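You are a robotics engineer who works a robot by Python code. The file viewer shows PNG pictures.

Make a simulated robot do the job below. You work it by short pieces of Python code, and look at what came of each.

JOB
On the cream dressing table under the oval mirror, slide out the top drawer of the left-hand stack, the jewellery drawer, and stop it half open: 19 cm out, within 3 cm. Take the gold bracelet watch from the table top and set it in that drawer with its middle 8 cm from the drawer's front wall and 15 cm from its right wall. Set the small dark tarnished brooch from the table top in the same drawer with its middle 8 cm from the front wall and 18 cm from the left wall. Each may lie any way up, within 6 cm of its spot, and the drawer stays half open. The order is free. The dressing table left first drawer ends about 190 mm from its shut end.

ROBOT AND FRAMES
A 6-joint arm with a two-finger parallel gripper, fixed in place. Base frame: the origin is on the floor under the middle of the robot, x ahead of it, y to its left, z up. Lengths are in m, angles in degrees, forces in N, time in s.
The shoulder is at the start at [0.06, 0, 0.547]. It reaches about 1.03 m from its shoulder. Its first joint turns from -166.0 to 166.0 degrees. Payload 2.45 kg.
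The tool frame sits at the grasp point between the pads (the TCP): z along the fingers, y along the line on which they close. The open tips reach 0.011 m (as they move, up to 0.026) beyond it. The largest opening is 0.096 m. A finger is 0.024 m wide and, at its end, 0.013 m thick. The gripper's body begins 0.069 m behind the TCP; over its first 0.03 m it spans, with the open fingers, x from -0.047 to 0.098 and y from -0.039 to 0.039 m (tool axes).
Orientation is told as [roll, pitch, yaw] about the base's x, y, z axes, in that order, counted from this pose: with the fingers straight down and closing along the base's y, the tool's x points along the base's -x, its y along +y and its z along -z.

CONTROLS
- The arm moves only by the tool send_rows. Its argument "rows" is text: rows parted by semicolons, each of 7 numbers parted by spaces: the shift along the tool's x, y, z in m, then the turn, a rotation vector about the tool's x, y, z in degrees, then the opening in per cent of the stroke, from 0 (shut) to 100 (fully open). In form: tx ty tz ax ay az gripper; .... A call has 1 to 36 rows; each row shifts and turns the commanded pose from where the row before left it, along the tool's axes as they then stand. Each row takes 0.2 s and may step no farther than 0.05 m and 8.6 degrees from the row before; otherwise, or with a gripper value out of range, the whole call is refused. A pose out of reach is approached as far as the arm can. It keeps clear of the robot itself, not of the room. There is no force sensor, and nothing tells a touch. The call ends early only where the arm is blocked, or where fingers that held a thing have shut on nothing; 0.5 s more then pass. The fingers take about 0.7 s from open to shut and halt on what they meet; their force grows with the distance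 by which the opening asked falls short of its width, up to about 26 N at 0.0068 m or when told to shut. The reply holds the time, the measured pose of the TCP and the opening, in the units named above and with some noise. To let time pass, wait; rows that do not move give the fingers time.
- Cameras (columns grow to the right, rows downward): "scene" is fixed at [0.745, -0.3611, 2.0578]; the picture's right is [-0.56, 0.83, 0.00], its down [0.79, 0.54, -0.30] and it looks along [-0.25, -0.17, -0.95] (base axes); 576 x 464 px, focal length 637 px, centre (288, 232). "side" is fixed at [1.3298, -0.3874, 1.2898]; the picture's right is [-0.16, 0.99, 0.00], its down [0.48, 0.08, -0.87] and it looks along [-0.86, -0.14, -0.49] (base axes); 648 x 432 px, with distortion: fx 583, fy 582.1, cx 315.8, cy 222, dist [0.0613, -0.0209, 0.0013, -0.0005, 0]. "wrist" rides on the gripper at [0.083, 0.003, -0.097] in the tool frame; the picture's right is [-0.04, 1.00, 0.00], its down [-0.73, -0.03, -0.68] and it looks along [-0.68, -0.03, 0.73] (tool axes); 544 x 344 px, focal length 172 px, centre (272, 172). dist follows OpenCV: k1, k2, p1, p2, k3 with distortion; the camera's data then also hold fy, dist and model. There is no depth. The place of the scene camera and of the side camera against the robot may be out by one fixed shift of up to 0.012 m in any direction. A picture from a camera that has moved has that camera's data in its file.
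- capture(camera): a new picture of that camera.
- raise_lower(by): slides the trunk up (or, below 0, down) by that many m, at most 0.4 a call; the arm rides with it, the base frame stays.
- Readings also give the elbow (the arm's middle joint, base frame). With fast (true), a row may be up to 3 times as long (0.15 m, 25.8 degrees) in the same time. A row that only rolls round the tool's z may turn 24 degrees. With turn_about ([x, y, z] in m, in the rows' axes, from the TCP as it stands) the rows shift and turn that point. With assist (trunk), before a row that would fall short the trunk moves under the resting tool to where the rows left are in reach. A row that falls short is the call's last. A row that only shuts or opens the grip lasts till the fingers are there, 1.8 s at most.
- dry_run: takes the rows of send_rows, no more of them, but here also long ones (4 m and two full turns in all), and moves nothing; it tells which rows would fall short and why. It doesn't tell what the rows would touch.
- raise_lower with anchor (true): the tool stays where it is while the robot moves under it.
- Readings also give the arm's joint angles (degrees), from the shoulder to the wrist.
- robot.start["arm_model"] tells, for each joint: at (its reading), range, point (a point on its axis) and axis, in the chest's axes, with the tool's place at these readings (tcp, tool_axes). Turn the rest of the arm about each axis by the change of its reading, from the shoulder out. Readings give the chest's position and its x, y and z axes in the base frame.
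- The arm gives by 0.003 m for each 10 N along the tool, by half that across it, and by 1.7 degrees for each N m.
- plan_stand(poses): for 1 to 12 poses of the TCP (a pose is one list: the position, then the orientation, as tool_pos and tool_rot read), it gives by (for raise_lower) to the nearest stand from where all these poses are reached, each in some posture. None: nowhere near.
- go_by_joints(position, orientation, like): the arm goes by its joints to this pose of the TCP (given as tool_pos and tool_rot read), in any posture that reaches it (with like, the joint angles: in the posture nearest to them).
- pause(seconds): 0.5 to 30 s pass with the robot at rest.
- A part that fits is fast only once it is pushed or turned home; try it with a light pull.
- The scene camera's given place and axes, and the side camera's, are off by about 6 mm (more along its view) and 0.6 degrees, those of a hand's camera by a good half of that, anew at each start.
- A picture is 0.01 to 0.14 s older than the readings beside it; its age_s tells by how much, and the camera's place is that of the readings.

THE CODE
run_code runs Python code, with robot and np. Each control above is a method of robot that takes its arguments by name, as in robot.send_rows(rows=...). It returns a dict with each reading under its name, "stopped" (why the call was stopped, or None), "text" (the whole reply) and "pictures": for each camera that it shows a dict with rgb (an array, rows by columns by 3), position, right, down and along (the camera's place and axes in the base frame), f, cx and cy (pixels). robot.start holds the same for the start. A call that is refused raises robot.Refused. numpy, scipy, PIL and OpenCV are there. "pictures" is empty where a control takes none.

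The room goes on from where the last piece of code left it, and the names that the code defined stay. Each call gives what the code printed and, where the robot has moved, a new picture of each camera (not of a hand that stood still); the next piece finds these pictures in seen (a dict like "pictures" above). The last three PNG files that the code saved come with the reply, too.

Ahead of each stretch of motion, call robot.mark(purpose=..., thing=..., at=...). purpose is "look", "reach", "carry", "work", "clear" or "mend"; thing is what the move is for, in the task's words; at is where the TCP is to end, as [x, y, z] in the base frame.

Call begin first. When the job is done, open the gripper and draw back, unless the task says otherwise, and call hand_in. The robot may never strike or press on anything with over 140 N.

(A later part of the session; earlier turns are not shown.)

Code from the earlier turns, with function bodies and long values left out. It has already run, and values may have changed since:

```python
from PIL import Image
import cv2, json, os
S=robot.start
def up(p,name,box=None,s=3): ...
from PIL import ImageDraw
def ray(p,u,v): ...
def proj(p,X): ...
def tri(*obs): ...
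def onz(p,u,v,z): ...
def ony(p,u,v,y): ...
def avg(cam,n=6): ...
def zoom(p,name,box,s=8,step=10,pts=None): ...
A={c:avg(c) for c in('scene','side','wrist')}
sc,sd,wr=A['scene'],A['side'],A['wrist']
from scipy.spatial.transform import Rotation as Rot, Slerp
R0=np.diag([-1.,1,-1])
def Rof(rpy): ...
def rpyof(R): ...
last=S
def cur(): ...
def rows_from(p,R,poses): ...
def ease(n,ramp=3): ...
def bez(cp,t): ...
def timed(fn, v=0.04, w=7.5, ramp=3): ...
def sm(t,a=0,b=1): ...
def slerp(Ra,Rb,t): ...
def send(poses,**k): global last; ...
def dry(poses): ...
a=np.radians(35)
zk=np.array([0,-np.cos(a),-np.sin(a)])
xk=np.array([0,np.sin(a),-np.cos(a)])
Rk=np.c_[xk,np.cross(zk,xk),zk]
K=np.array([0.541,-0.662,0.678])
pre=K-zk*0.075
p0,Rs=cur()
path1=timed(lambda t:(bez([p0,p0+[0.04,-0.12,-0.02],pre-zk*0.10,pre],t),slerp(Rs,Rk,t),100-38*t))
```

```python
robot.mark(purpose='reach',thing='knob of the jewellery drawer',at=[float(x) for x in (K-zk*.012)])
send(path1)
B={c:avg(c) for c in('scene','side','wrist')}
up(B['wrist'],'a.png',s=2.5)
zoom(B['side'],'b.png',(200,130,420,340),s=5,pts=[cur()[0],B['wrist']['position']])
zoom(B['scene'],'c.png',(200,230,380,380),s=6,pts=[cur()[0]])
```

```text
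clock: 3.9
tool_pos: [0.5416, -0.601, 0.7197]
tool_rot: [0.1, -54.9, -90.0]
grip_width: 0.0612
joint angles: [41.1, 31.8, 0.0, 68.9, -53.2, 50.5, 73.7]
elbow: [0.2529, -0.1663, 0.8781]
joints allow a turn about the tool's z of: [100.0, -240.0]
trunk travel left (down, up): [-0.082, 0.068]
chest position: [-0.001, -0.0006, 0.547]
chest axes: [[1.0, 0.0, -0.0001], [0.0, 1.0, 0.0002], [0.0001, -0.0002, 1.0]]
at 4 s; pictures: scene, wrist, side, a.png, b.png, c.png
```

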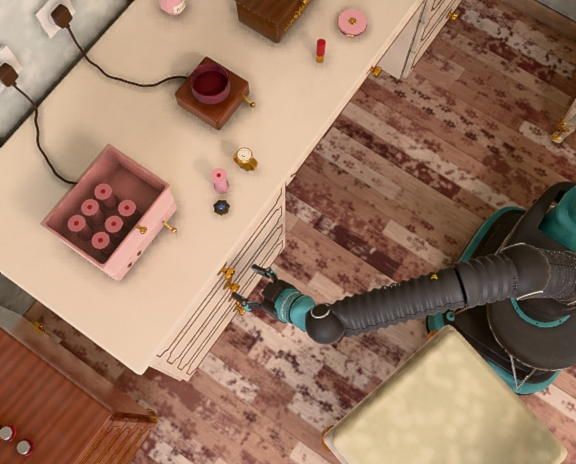

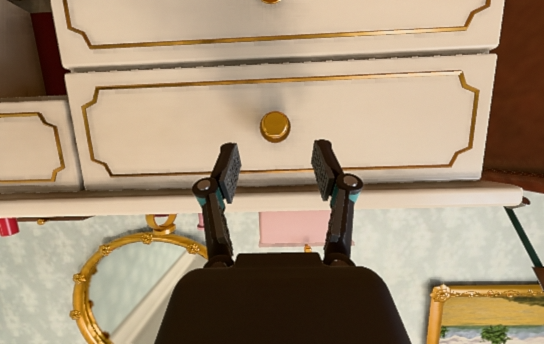

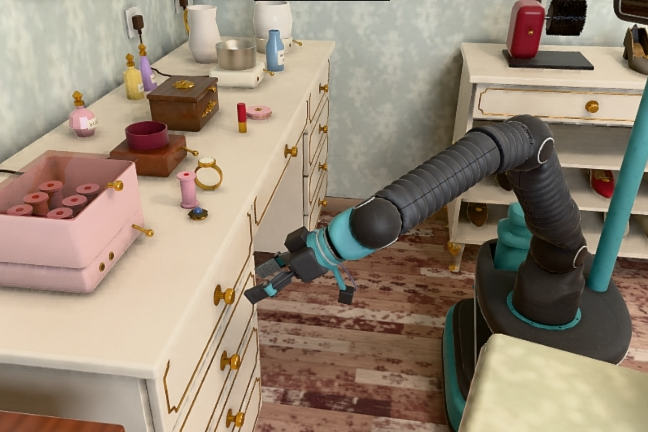

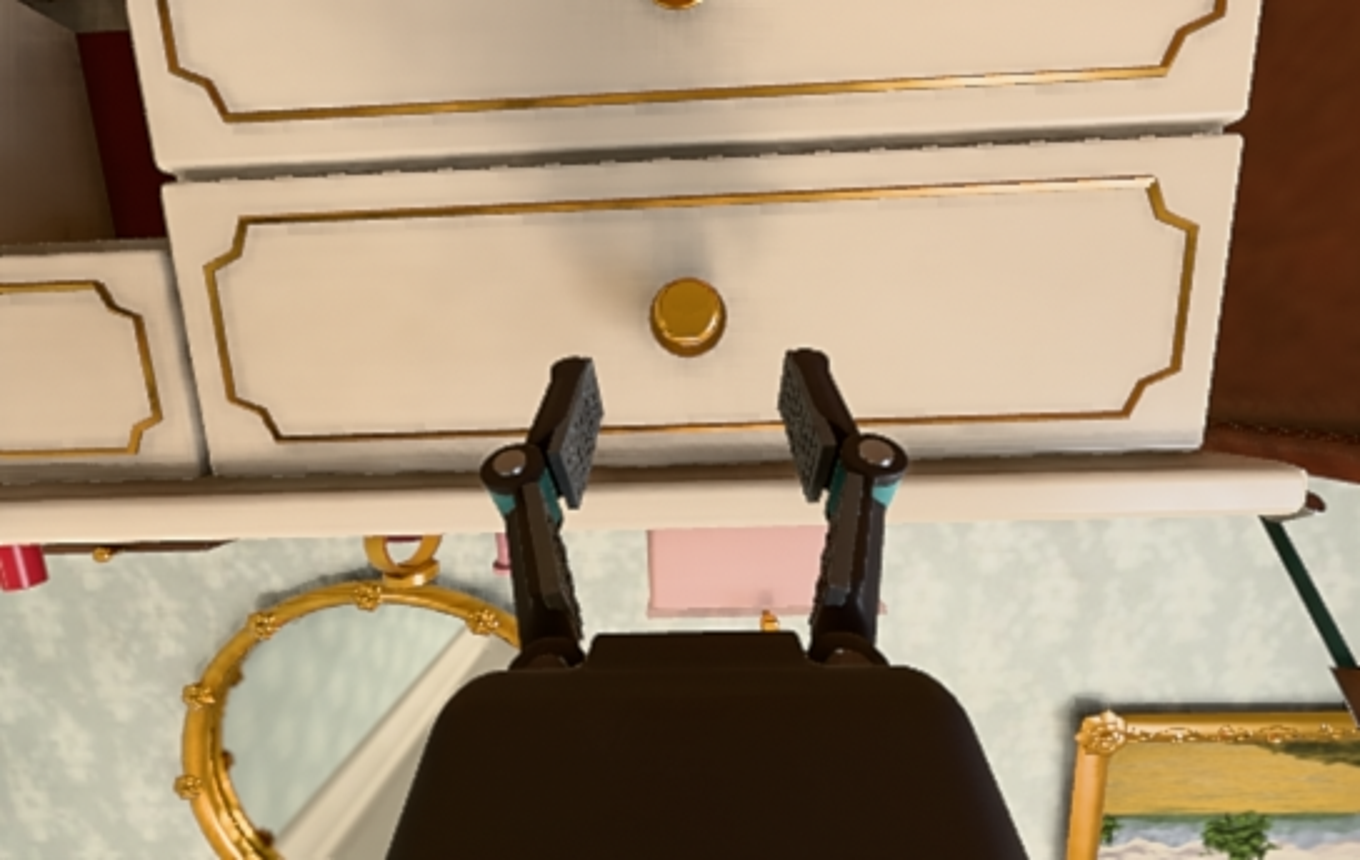

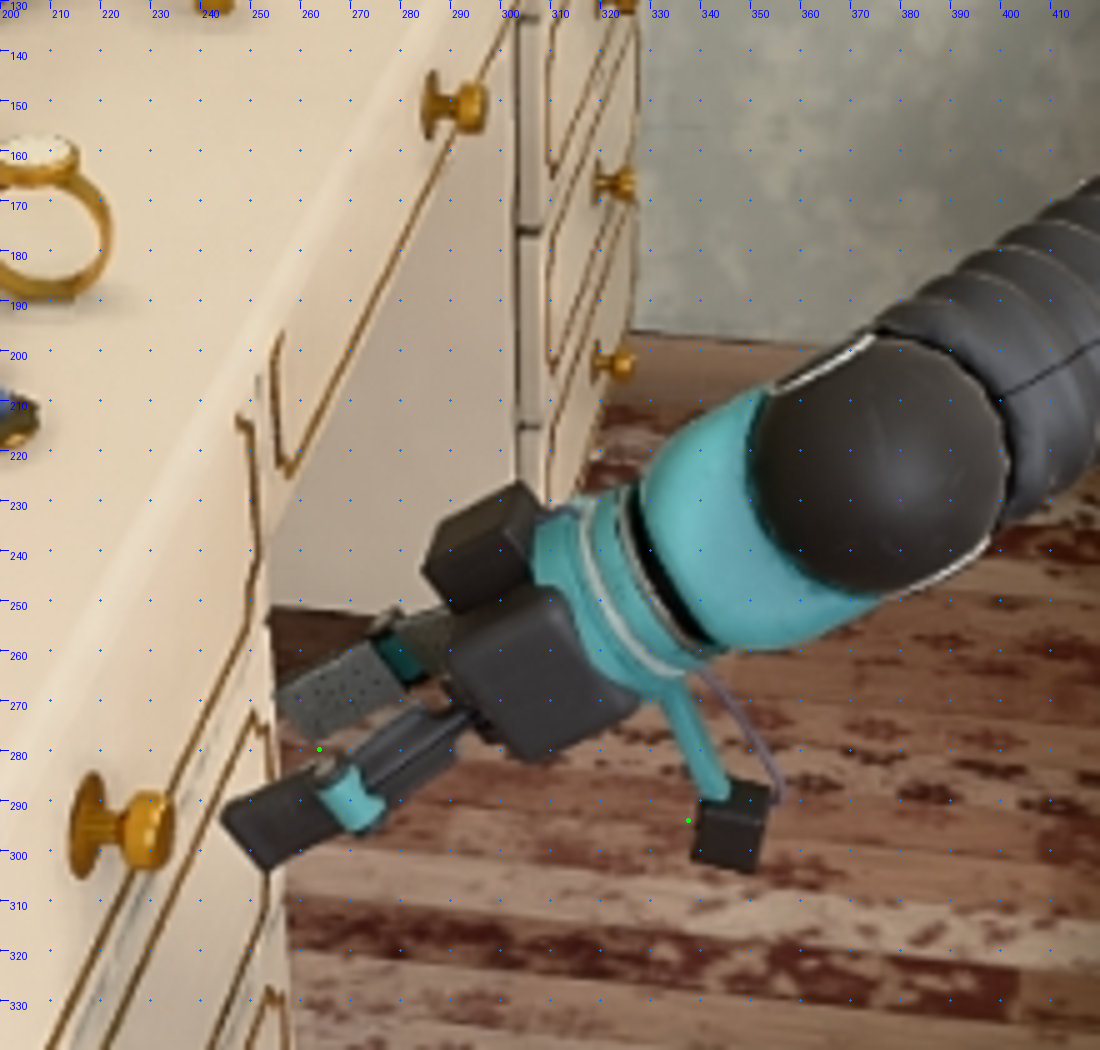

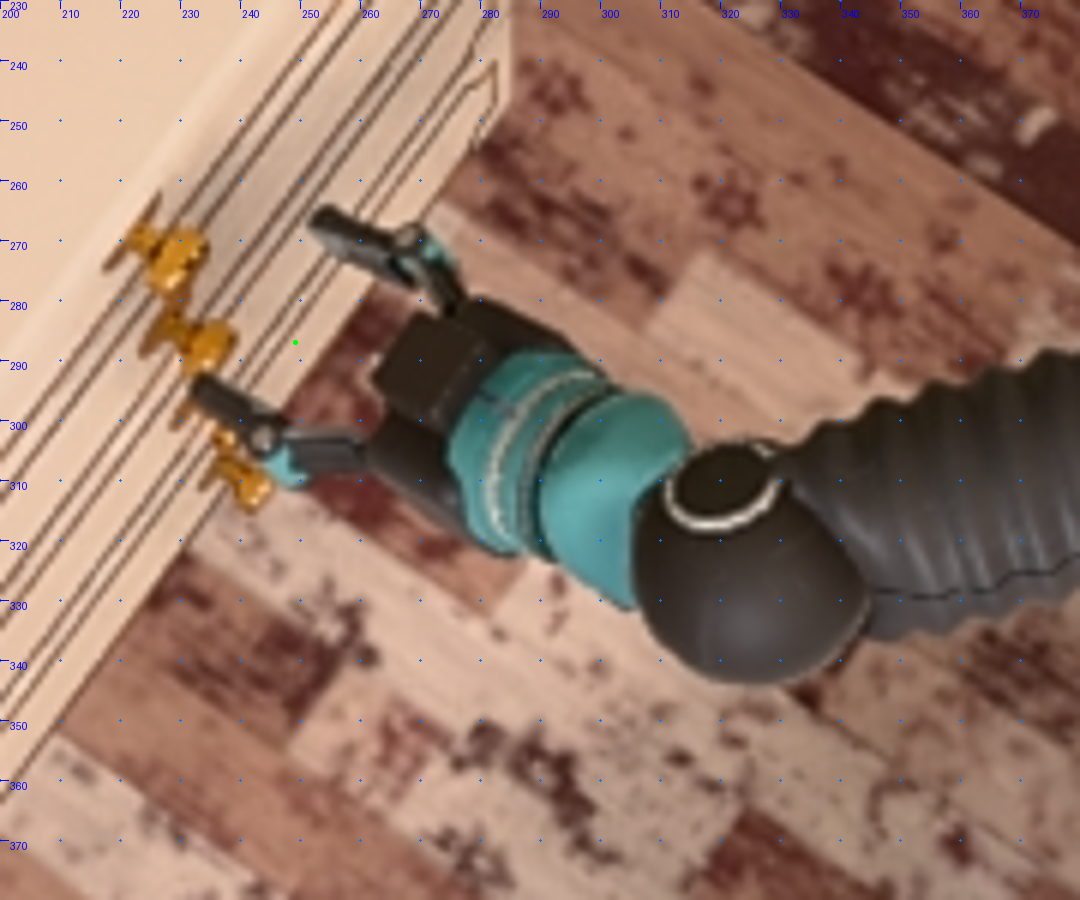

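```python
zoom(B['wrist'],'a.png',(50,50,300,250),s=6)
zoom(B['wrist'],'b.png',(294,40,544,260),s=6)
zoom(A['side'],'c.png',(455,120,585,230),s=8,pts=[[0.4551,-0.2097+s*0.048,0.8576] for s in(-1,1)])
TB=cur();TA=(np.array(S['tool_pos']),Rof(S['tool_rot']))
print(B['wrist']['position'],B['wrist']['along'])
```

```text
[ 0.5446 -0.4749  0.7068] [-0.0286 -0.9904  0.1352]
at 4 s; pictures: a.png, b.png, c.png
```

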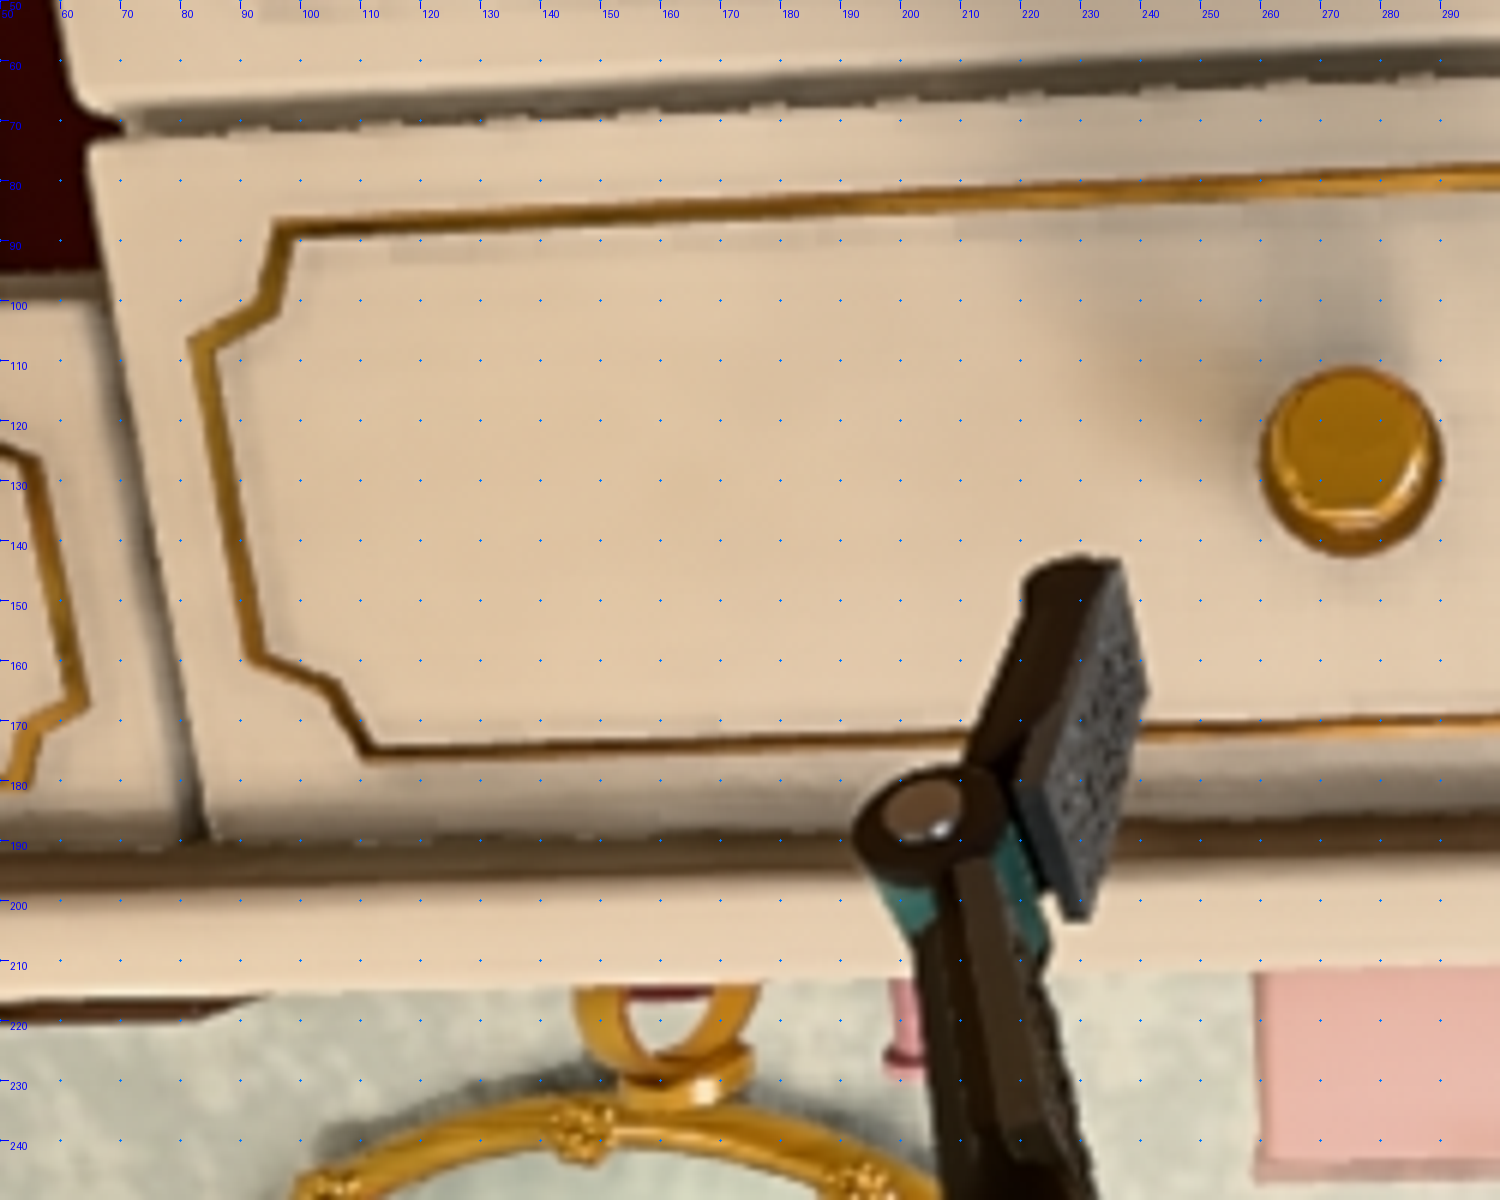

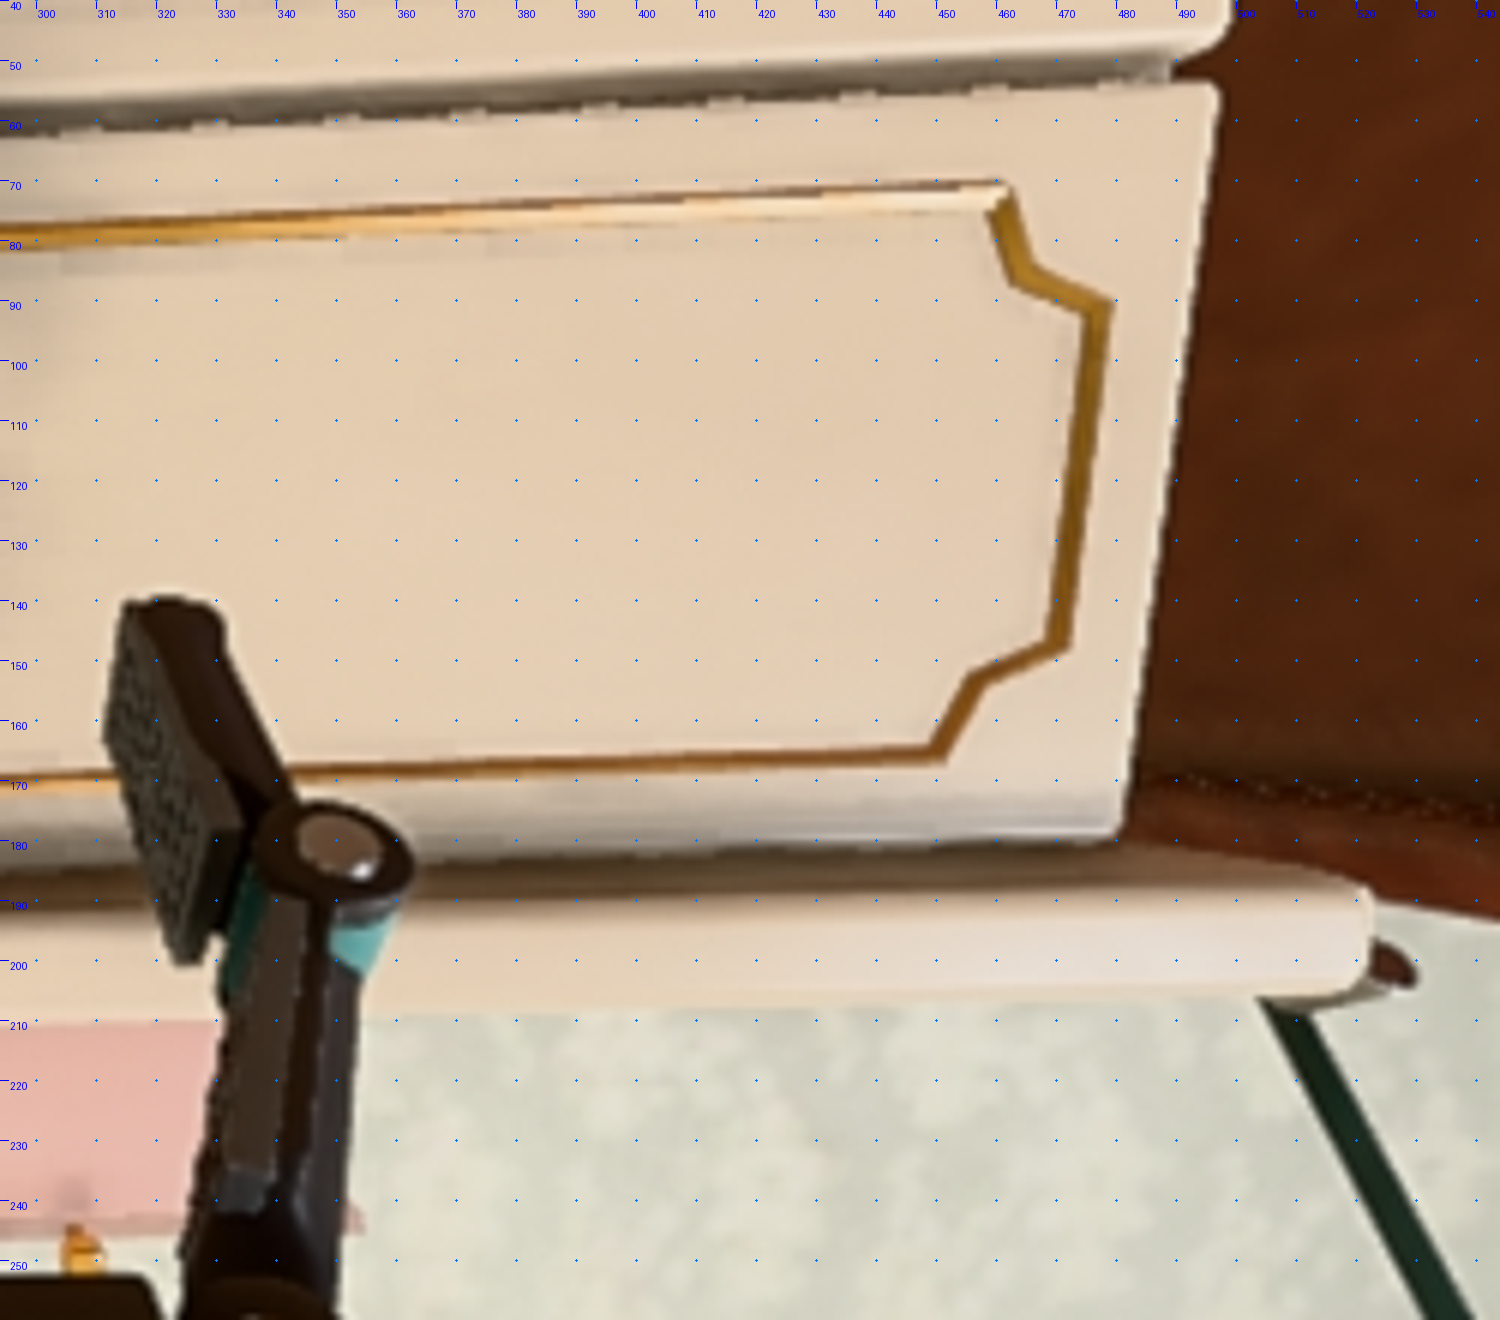

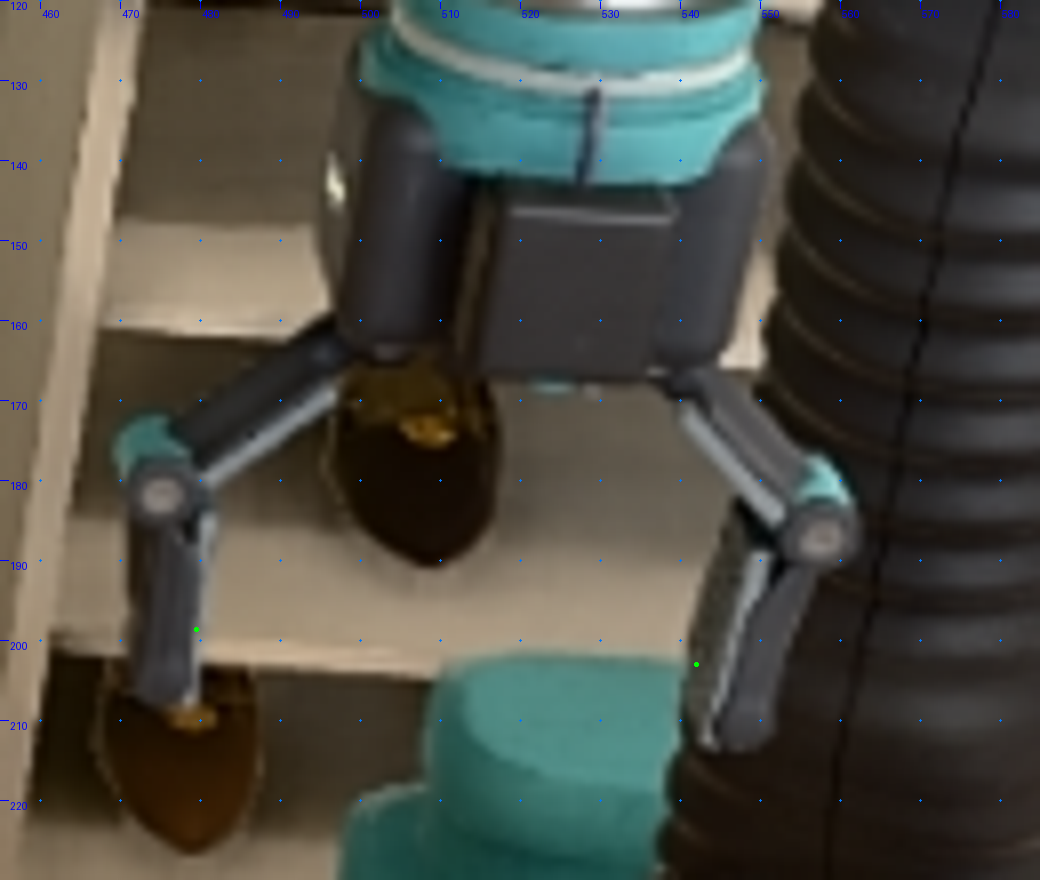

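```python
from scipy.optimize import least_squares
def corr(p,d):
    M=np.c_[p['right'],p['down'],p['along']];q=dict(p)
    M2=M@Rot.from_rotvec(d[3:]).as_matrix();q['position']=np.array(p['position'])+M@d[:3]
    q['right'],q['down'],q['along']=M2.T;return q
V={'sc':('scene',A['scene']),'sd':('side',A['side']),'wA':('wrist',A['wrist']),'wB':('wrist',B['wrist'])}
OBS={'plate':{'sc':(222,269),'sd':(217.3,295),'wA':(29.5,148.3),'wB':(275.1,126.8)},
'knob':{'sc':(229.5,273.3),'sd':(229.5,296),'wA':(41.3,147.8),'wB':(274.8,124.8)},
'knob2':{'sc':(234.6,288.2),'sd':(235.3,362),'wA':(99,114)},
'knob3':{'sc':(238.8,300.3),'sd':(239.7,419.5),'wA':(133.5,93.7)},
'knob4':{'sc':(242.6,310.7),'wA':(157,79.8)},
't1':{'wB':(460,72.5),'wA':(119,196.5),'sd':(176.3,412)},
't2':{'wB':(477,91.3),'wA':(119,206.3),'sd':(169.3,413),'sc':(160,357)},
't3':{'wB':(470,147.7),'wA':(104,225.7),'sd':(164.3,379)},
't4':{'wB':(450,165.5),'wA':(92.3,228.5)},
'r3':{'wB':(92.7,159.5),'sd':(250,215)},
'watchface':{'sc':(244.4,154.3),'sd':(206.9,160),'wB':(164.8,231.3)},
'rollertop':{'sc':(218.8,175),'sd':(186.4,174.4)},
'stone':{'sc':(221.2,206.7),'sd':(198,210.3)},
'ball':{'sc':(252.4,104.4),'sd':(195.7,153.2)},
'ball2':{'sc':(174.4,230),'sd':(149.5,232.5)},
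'midknob':{'sc':(376.5,71.5),'sd':(294,151.5)}}
# pins: (view, tool pose, width, z-index, xsign, ysign, uv)
PINS=[('sd',TA,.096,0,-1,-1,(475,181.7)),('sd',TA,.096,0,-1,1,(557.7,186.8)),('wA',TA,.096,0,1,-1,(167.5,200.7)),('wA',TA,.096,0,1,1,(390.5,195.5)),
('sc',TB,.0612,1,-1,-1,(268,269.5)),('sc',TB,.0612,1,-1,1,(243.5,303.2)),('sd',TB,.0612,1,-1,1,(265,283)),('sd',TB,.0612,1,-1,-1,(277.5,253.5)),('wB',TB,.0612,1,1,-1,(203.7,185)),('wB',TB,.0612,1,1,1,(350.7,181))]
def BA(verbose=True):
    global D,PT
    names=list(OBS);X0=[tri(*[(V[v][1],*uv) for v,uv in OBS[n].items()])[0] for n in names]
    nz=max(p[3] for p in PINS)+1
    x0=np.r_[np.zeros(18),.014,.013,[-.025]*nz,np.ravel(X0)];o=20+nz
    def res(x):
        d={'scene':x[:6],'side':x[6:12],'wrist':x[12:18]};C={v:corr(p,d[c]) for v,(c,p) in V.items()};r=[]
        for i,n in enumerate(names):
            for v,uv in OBS[n].items(): r+=list((proj(C[v],x[o+3*i:o+3*i+3])-uv)/.6)
        for v,T,w,zi,sx,sy,uv in PINS:
            r+=list((proj(C[v],T[0]+T[1]@[sx*x[18],sy*(w/2+x[19]),x[20+zi]])-uv)/.8)
        s=np.array([.008,.008,.012,.01,.01,.01])
        return np.r_[r,x[:6]/s,x[6:12]/s,x[12:18]/(s*.4)]
    f=least_squares(res,x0,x_scale=.01,loss='soft_l1');x=f.x
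    D={'scene':x[:6],'side':x[6:12],'wrist':x[12:18]};PT={n:x[o+3*i:o+3*i+3] for i,n in enumerate(names)}
    print('rms',np.sqrt(np.mean(f.fun**2)),'max',abs(f.fun).max(),'pin',x[18:o].round(4))
    for c in D: print(c,D[c][:3].round(4),np.degrees(D[c][3:]).round(2))
    if verbose:
        for n in PT: print(n,PT[n].round(4))
BA()
wB=corr(B['wrist'],D['wrist'])
yf=PT['t2'][1]
for uv in[(64.5,74),(497,54),(481,179.5),(85,190)]: print(ony(wB,*uv,yf))
print('table edge',ony(wB,280,210.8,yf+.014),ony(wB,280,192,yf+.014))
```

```text
rms 0.3589694602961435 max 1.3083726001324674 pin [ 0.0131  0.0137 -0.0363 -0.025 ]
scene [-0.0051 -0.0029 -0.0102] [-0.21  0.01 -0.27]
side [-0.0038 -0.0032 -0.0006] [-0.21  0.19 -0.03]
wrist [-0.0027 -0.0037 -0.0046] [ 0.01  0.04 -0.16]
plate [ 0.5413 -0.6866  0.6769]
knob [ 0.5413 -0.6647  0.6769]
knob2 [ 0.5412 -0.6646  0.5252]
knob3 [ 0.5411 -0.6651  0.3738]
knob4 [ 0.541  -0.6664  0.2153]
t1 [ 0.7547 -0.6864  0.623 ]
t2 [ 0.776  -0.6862  0.6442]
t3 [ 0.7755 -0.6857  0.7087]
t4 [ 0.752  -0.6835  0.7295]
r3 [ 0.3061 -0.6867  0.7091]
watchface [ 0.3403 -0.7554  0.8423]
rollertop [ 0.4086 -0.772   0.8417]
stone [ 0.4504 -0.741   0.7923]
ball [ 0.2181 -0.8246  0.8005]
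ball2 [ 0.5495 -0.789   0.7995]
midknob [-0.0727 -0.666   0.6949]
[ 0.2898 -0.6862  0.6058]
[ 0.7928 -0.6862  0.6052]
[ 0.7939 -0.6862  0.7483]
[ 0.2891 -0.6862  0.749 ]
table edge [ 0.5447 -0.6722  0.7779] [ 0.5453 -0.6722  0.7544]
at 4 s; pictures: none, as the robot has not moved
```

```python
K=PT['knob'].copy();G=K-zk*.014
p,R=cur()
robot.mark(purpose='reach',thing='knob of the jewellery drawer',at=[float(x) for x in G])
path=timed(lambda t:(p+(G-p)*t,slerp(R,Rk,t),62-10*t),v=.02,ramp=2.5)
send(path+[(G,Rk,0)])
C={c:avg(c,3) for c in('scene','side','wrist')}
up(C['wrist'],'a.png',s=2.5)
zoom(C['side'],'b.png',(180,200,360,360),s=6)
```

```text
clock: 6.3
tool_pos: [0.5405, -0.6538, 0.6863]
tool_rot: [0.0, -54.8, -90.0]
grip_width: 0.0275
joint angles: [44.5, 38.3, 0.0, 62.9, -52.2, 47.6, 71.4]
elbow: [0.2658, -0.2003, 0.8476]
joints allow a turn about the tool's z of: [100.0, -240.0]
trunk travel left (down, up): [-0.082, 0.068]
chest position: [-0.0009, -0.0006, 0.547]
chest axes: [[1.0, 0.0004, -0.0002], [-0.0004, 1.0, 0.0002], [0.0002, -0.0002, 1.0]]
at 6 s; pictures: scene, wrist, side, a.png, b.png
```

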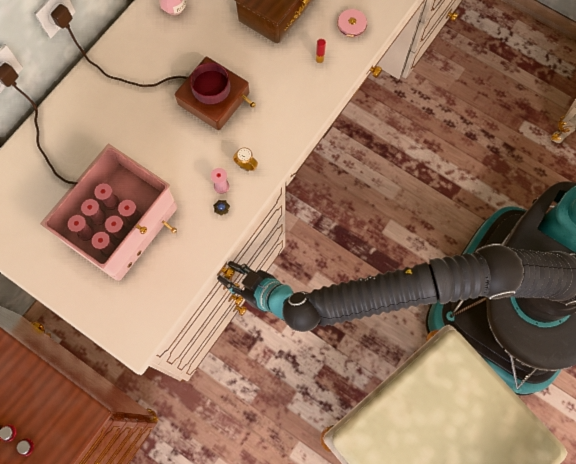

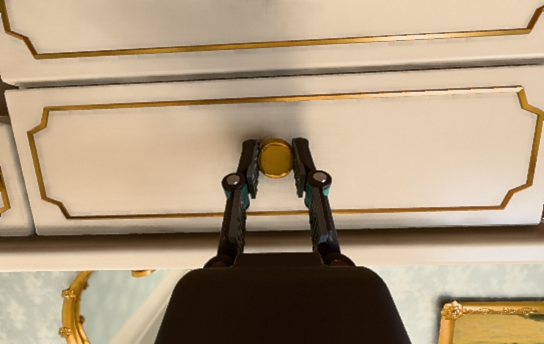

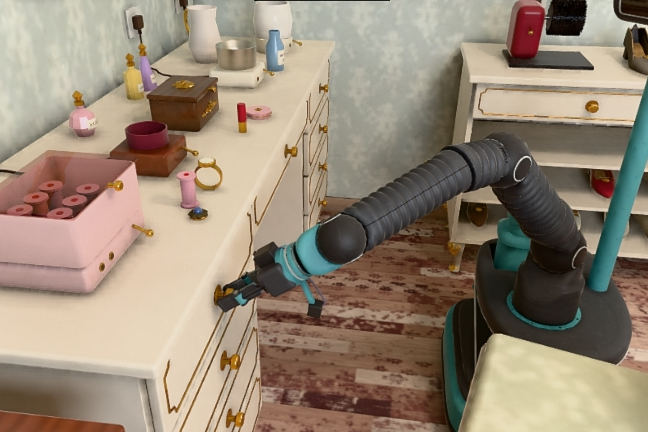

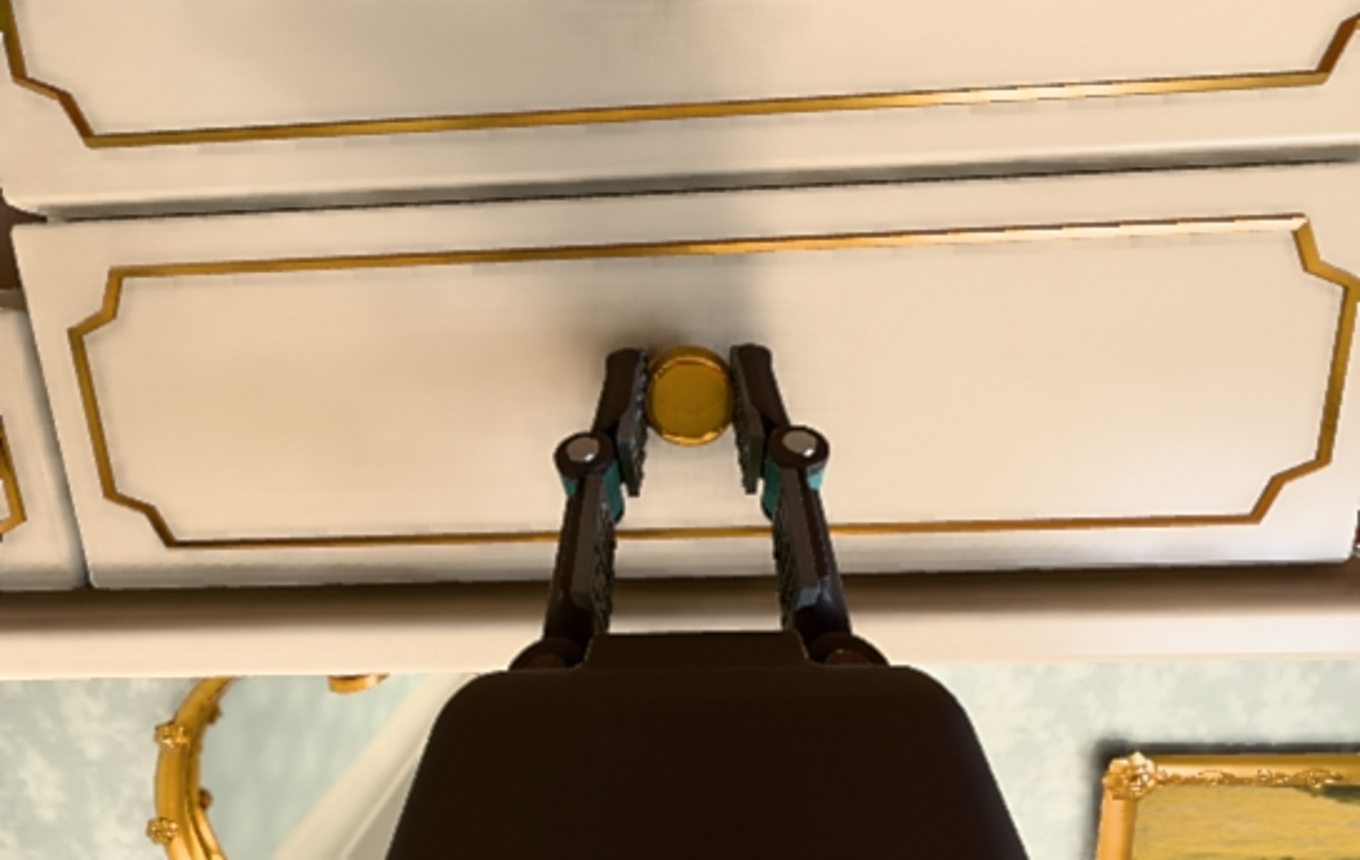

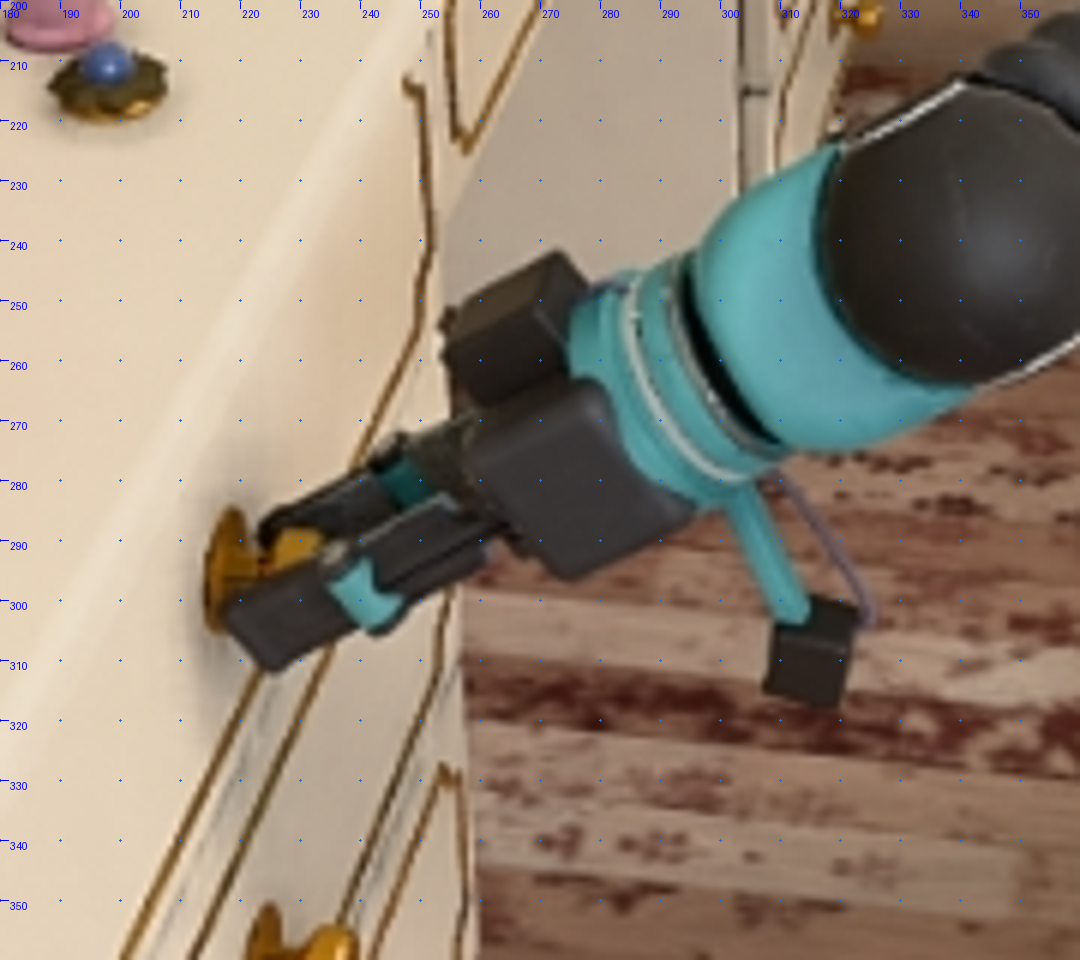

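```python
TC=cur();p,R=TC
E=p+[0.0004,0.192,-0.0005]
robot.mark(purpose='work',thing='jewellery drawer',at=[float(x) for x in E])
send(timed(lambda t:(p+(E-p)*t,R,0),v=.018,ramp=4))
Dd={c:avg(c,5) for c in('scene','side','wrist')};TD=cur()
zoom(Dd['scene'],'a.png',(120,160,400,450),s=4)
zoom(Dd['side'],'b.png',(130,170,450,432),s=4)
```

```text
clock: 9.7
tool_pos: [0.5409, -0.4613, 0.6857]
tool_rot: [0.3, -55.1, -90.2]
grip_width: 0.0275
joint angles: [30.2, 20.8, 0.0, 91.5, -62.2, 53.1, 93.3]
elbow: [0.2204, -0.0938, 0.9231]
joints allow a turn about the tool's z of: [80.0, -260.0]
trunk travel left (down, up): [-0.082, 0.068]
chest position: [-0.001, -0.0005, 0.547]
chest axes: [[1.0, 0.0, 0.0], [0.0, 1.0, 0.0], [0.0, 0.0, 1.0]]
at 10 s; pictures: scene, wrist, side, a.png, b.png
```

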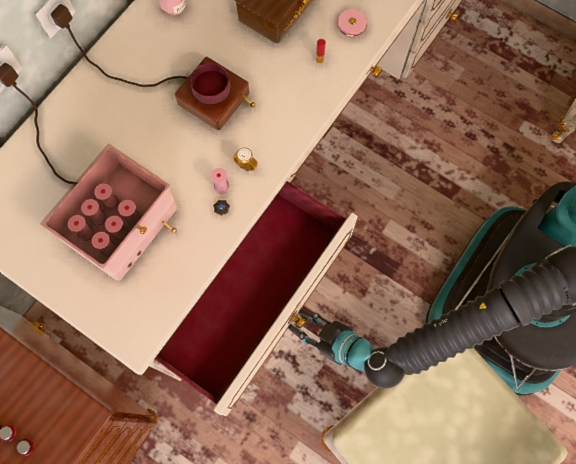

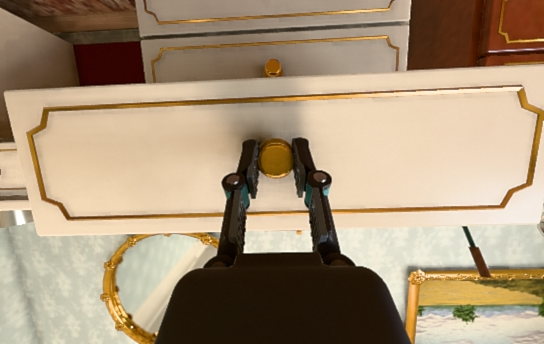

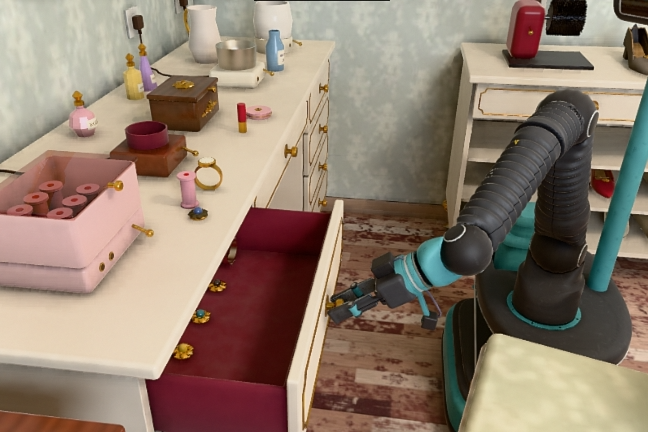

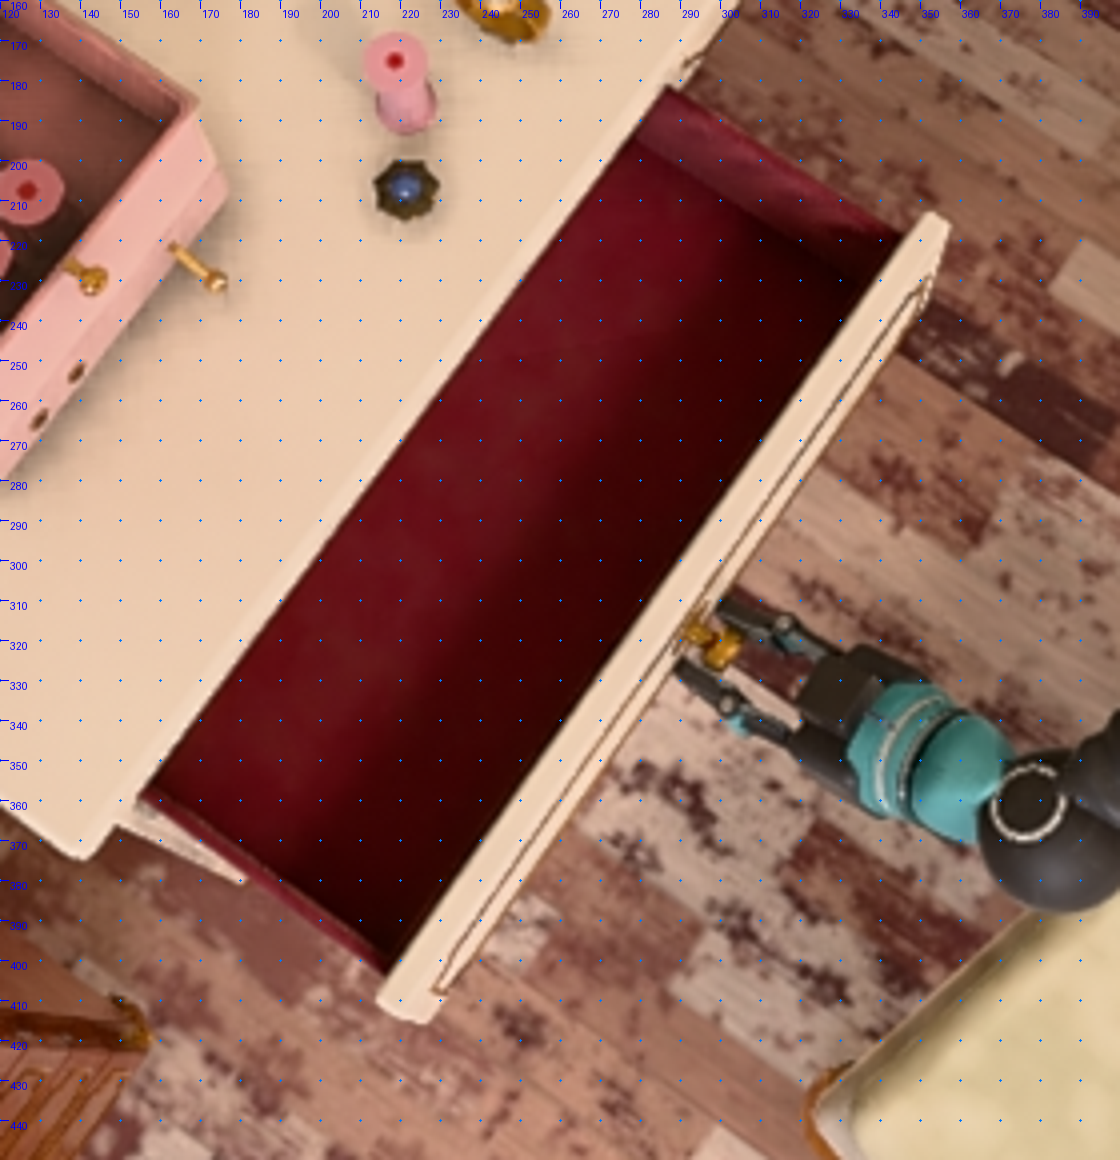

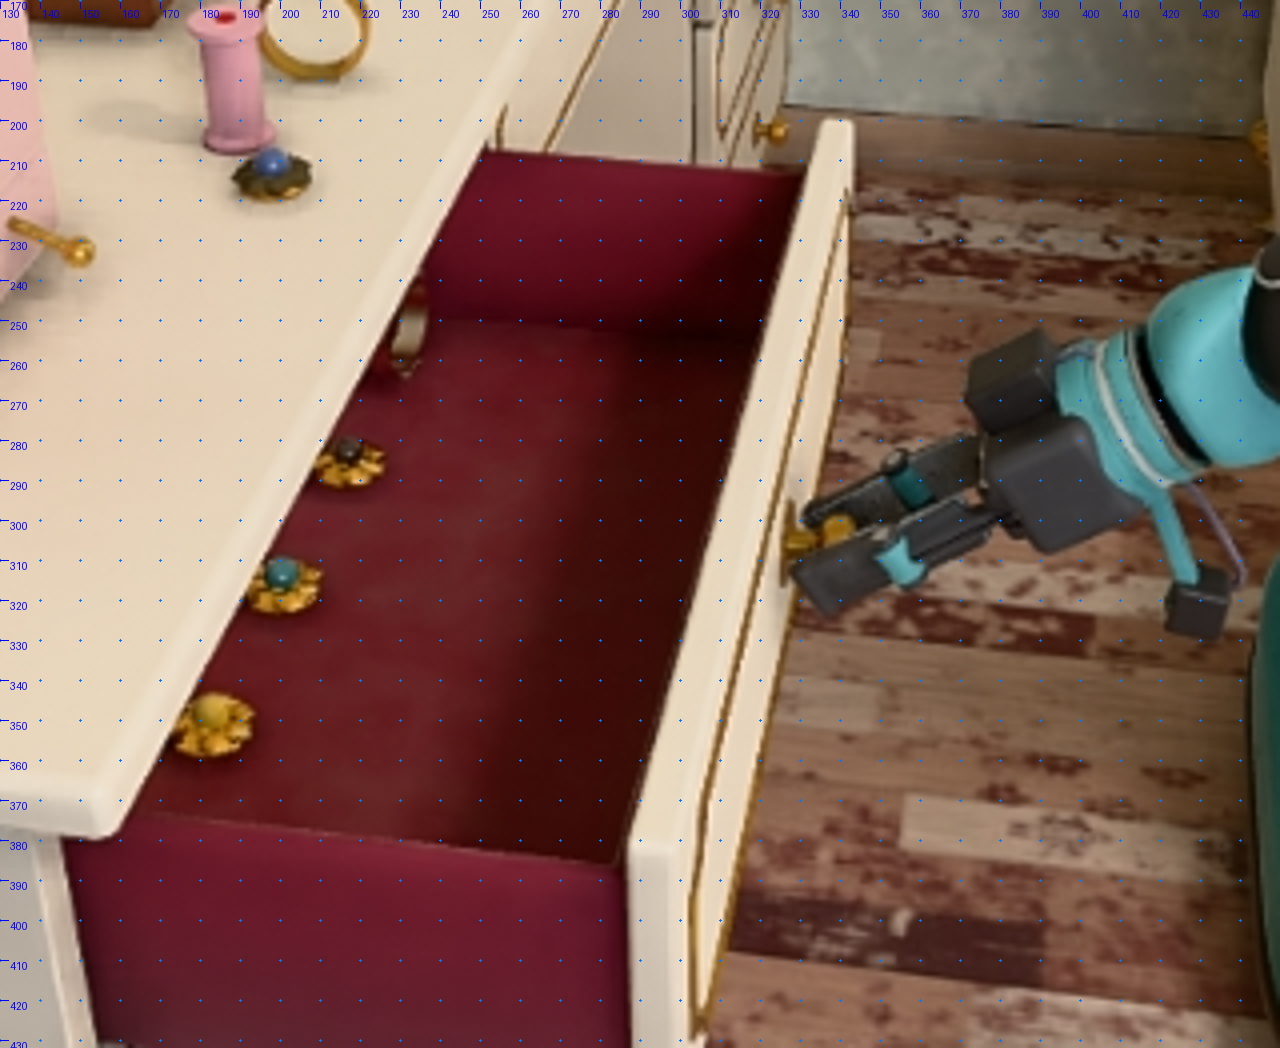

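```python
def gam(p,g=.55):
    q=dict(p);q['rgb']=(255*(p['rgb']/255.)**g).astype(np.uint8);return q
zoom(gam(Dd['scene']),'a.png',(260,170,380,260),s=10)
zoom(gam(Dd['side']),'b.png',(205,190,355,300),s=8)
V['wC']=('wrist',C['wrist'])
OBS['knob']['wC']=(275.8,158.3);OBS['t1']['wC']=(520.5,88);OBS['t3']['wC']=(529.5,184.5);OBS['t4']['wC']=(502,207.5);OBS['r3']['wC']=(43,198)
OBS['knobD']={'sc':(300.6,322),'sd':(339,306)}
PINS+=[('wC',TC,.0275,2,1,-1,(233,179)),('wC',TC,.0275,2,1,1,(319.5,176.5)),('sd',TC,.0275,2,-1,1,(235.5,292)),('sd',TD,.0275,2,-1,1,(349.5,302)),('sc',TD,.0275,2,-1,1,(301.7,336)),('sc',TD,.0275,2,-1,-1,(316,315.8))]
BA()
sc=corr(Dd['scene'],D['scene']);sd=corr(Dd['side'],D['side'])
print('front top',onz(sc,352.5,212.5,.749),onz(sc,214,410,.749),onz(sd,335,200,.749),onz(sd,287,380.5,.749),onz(sd,299,381.5,.749))
```

```text
rms 0.698565056316455 max 3.5458920188003162 pin [ 0.0129  0.0131 -0.0388 -0.0277 -0.0216]
scene [-0.006  -0.0026 -0.0037] [-0.24  0.07 -0.49]
side [ 0.0001 -0.0041  0.002 ] [-0.2   0.05 -0.25]
wrist [-0.0034 -0.0011 -0.0052] [ 0.25  0.24 -0.15]
plate [ 0.5415 -0.6841  0.6784]
knob [ 0.5417 -0.6626  0.678 ]
knob2 [ 0.5411 -0.662   0.5269]
knob3 [ 0.5407 -0.6623  0.3757]
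knob4 [ 0.5402 -0.6639  0.2166]
t1 [ 0.7545 -0.6824  0.6244]
t2 [ 0.7749 -0.6831  0.6456]
t3 [ 0.775  -0.682   0.7096]
t4 [ 0.7505 -0.6797  0.7302]
r3 [ 0.3085 -0.6844  0.7111]
watchface [ 0.3419 -0.7538  0.8428]
rollertop [ 0.4101 -0.7699  0.8425]
stone [ 0.4515 -0.7388  0.7932]
ball [ 0.221  -0.8228  0.8016]
ball2 [ 0.5501 -0.7863  0.8   ]
midknob [-0.0688 -0.6657  0.6972]
knobD [ 0.5401 -0.4711  0.6801]
front top [ 0.2879 -0.509   0.749 ] [ 0.7931 -0.5078  0.749 ] [ 0.2865 -0.5125  0.749 ] [ 0.7907 -0.5082  0.749 ] [ 0.79   -0.4928  0.749 ]
at 10 s; pictures: a.png, b.png
```

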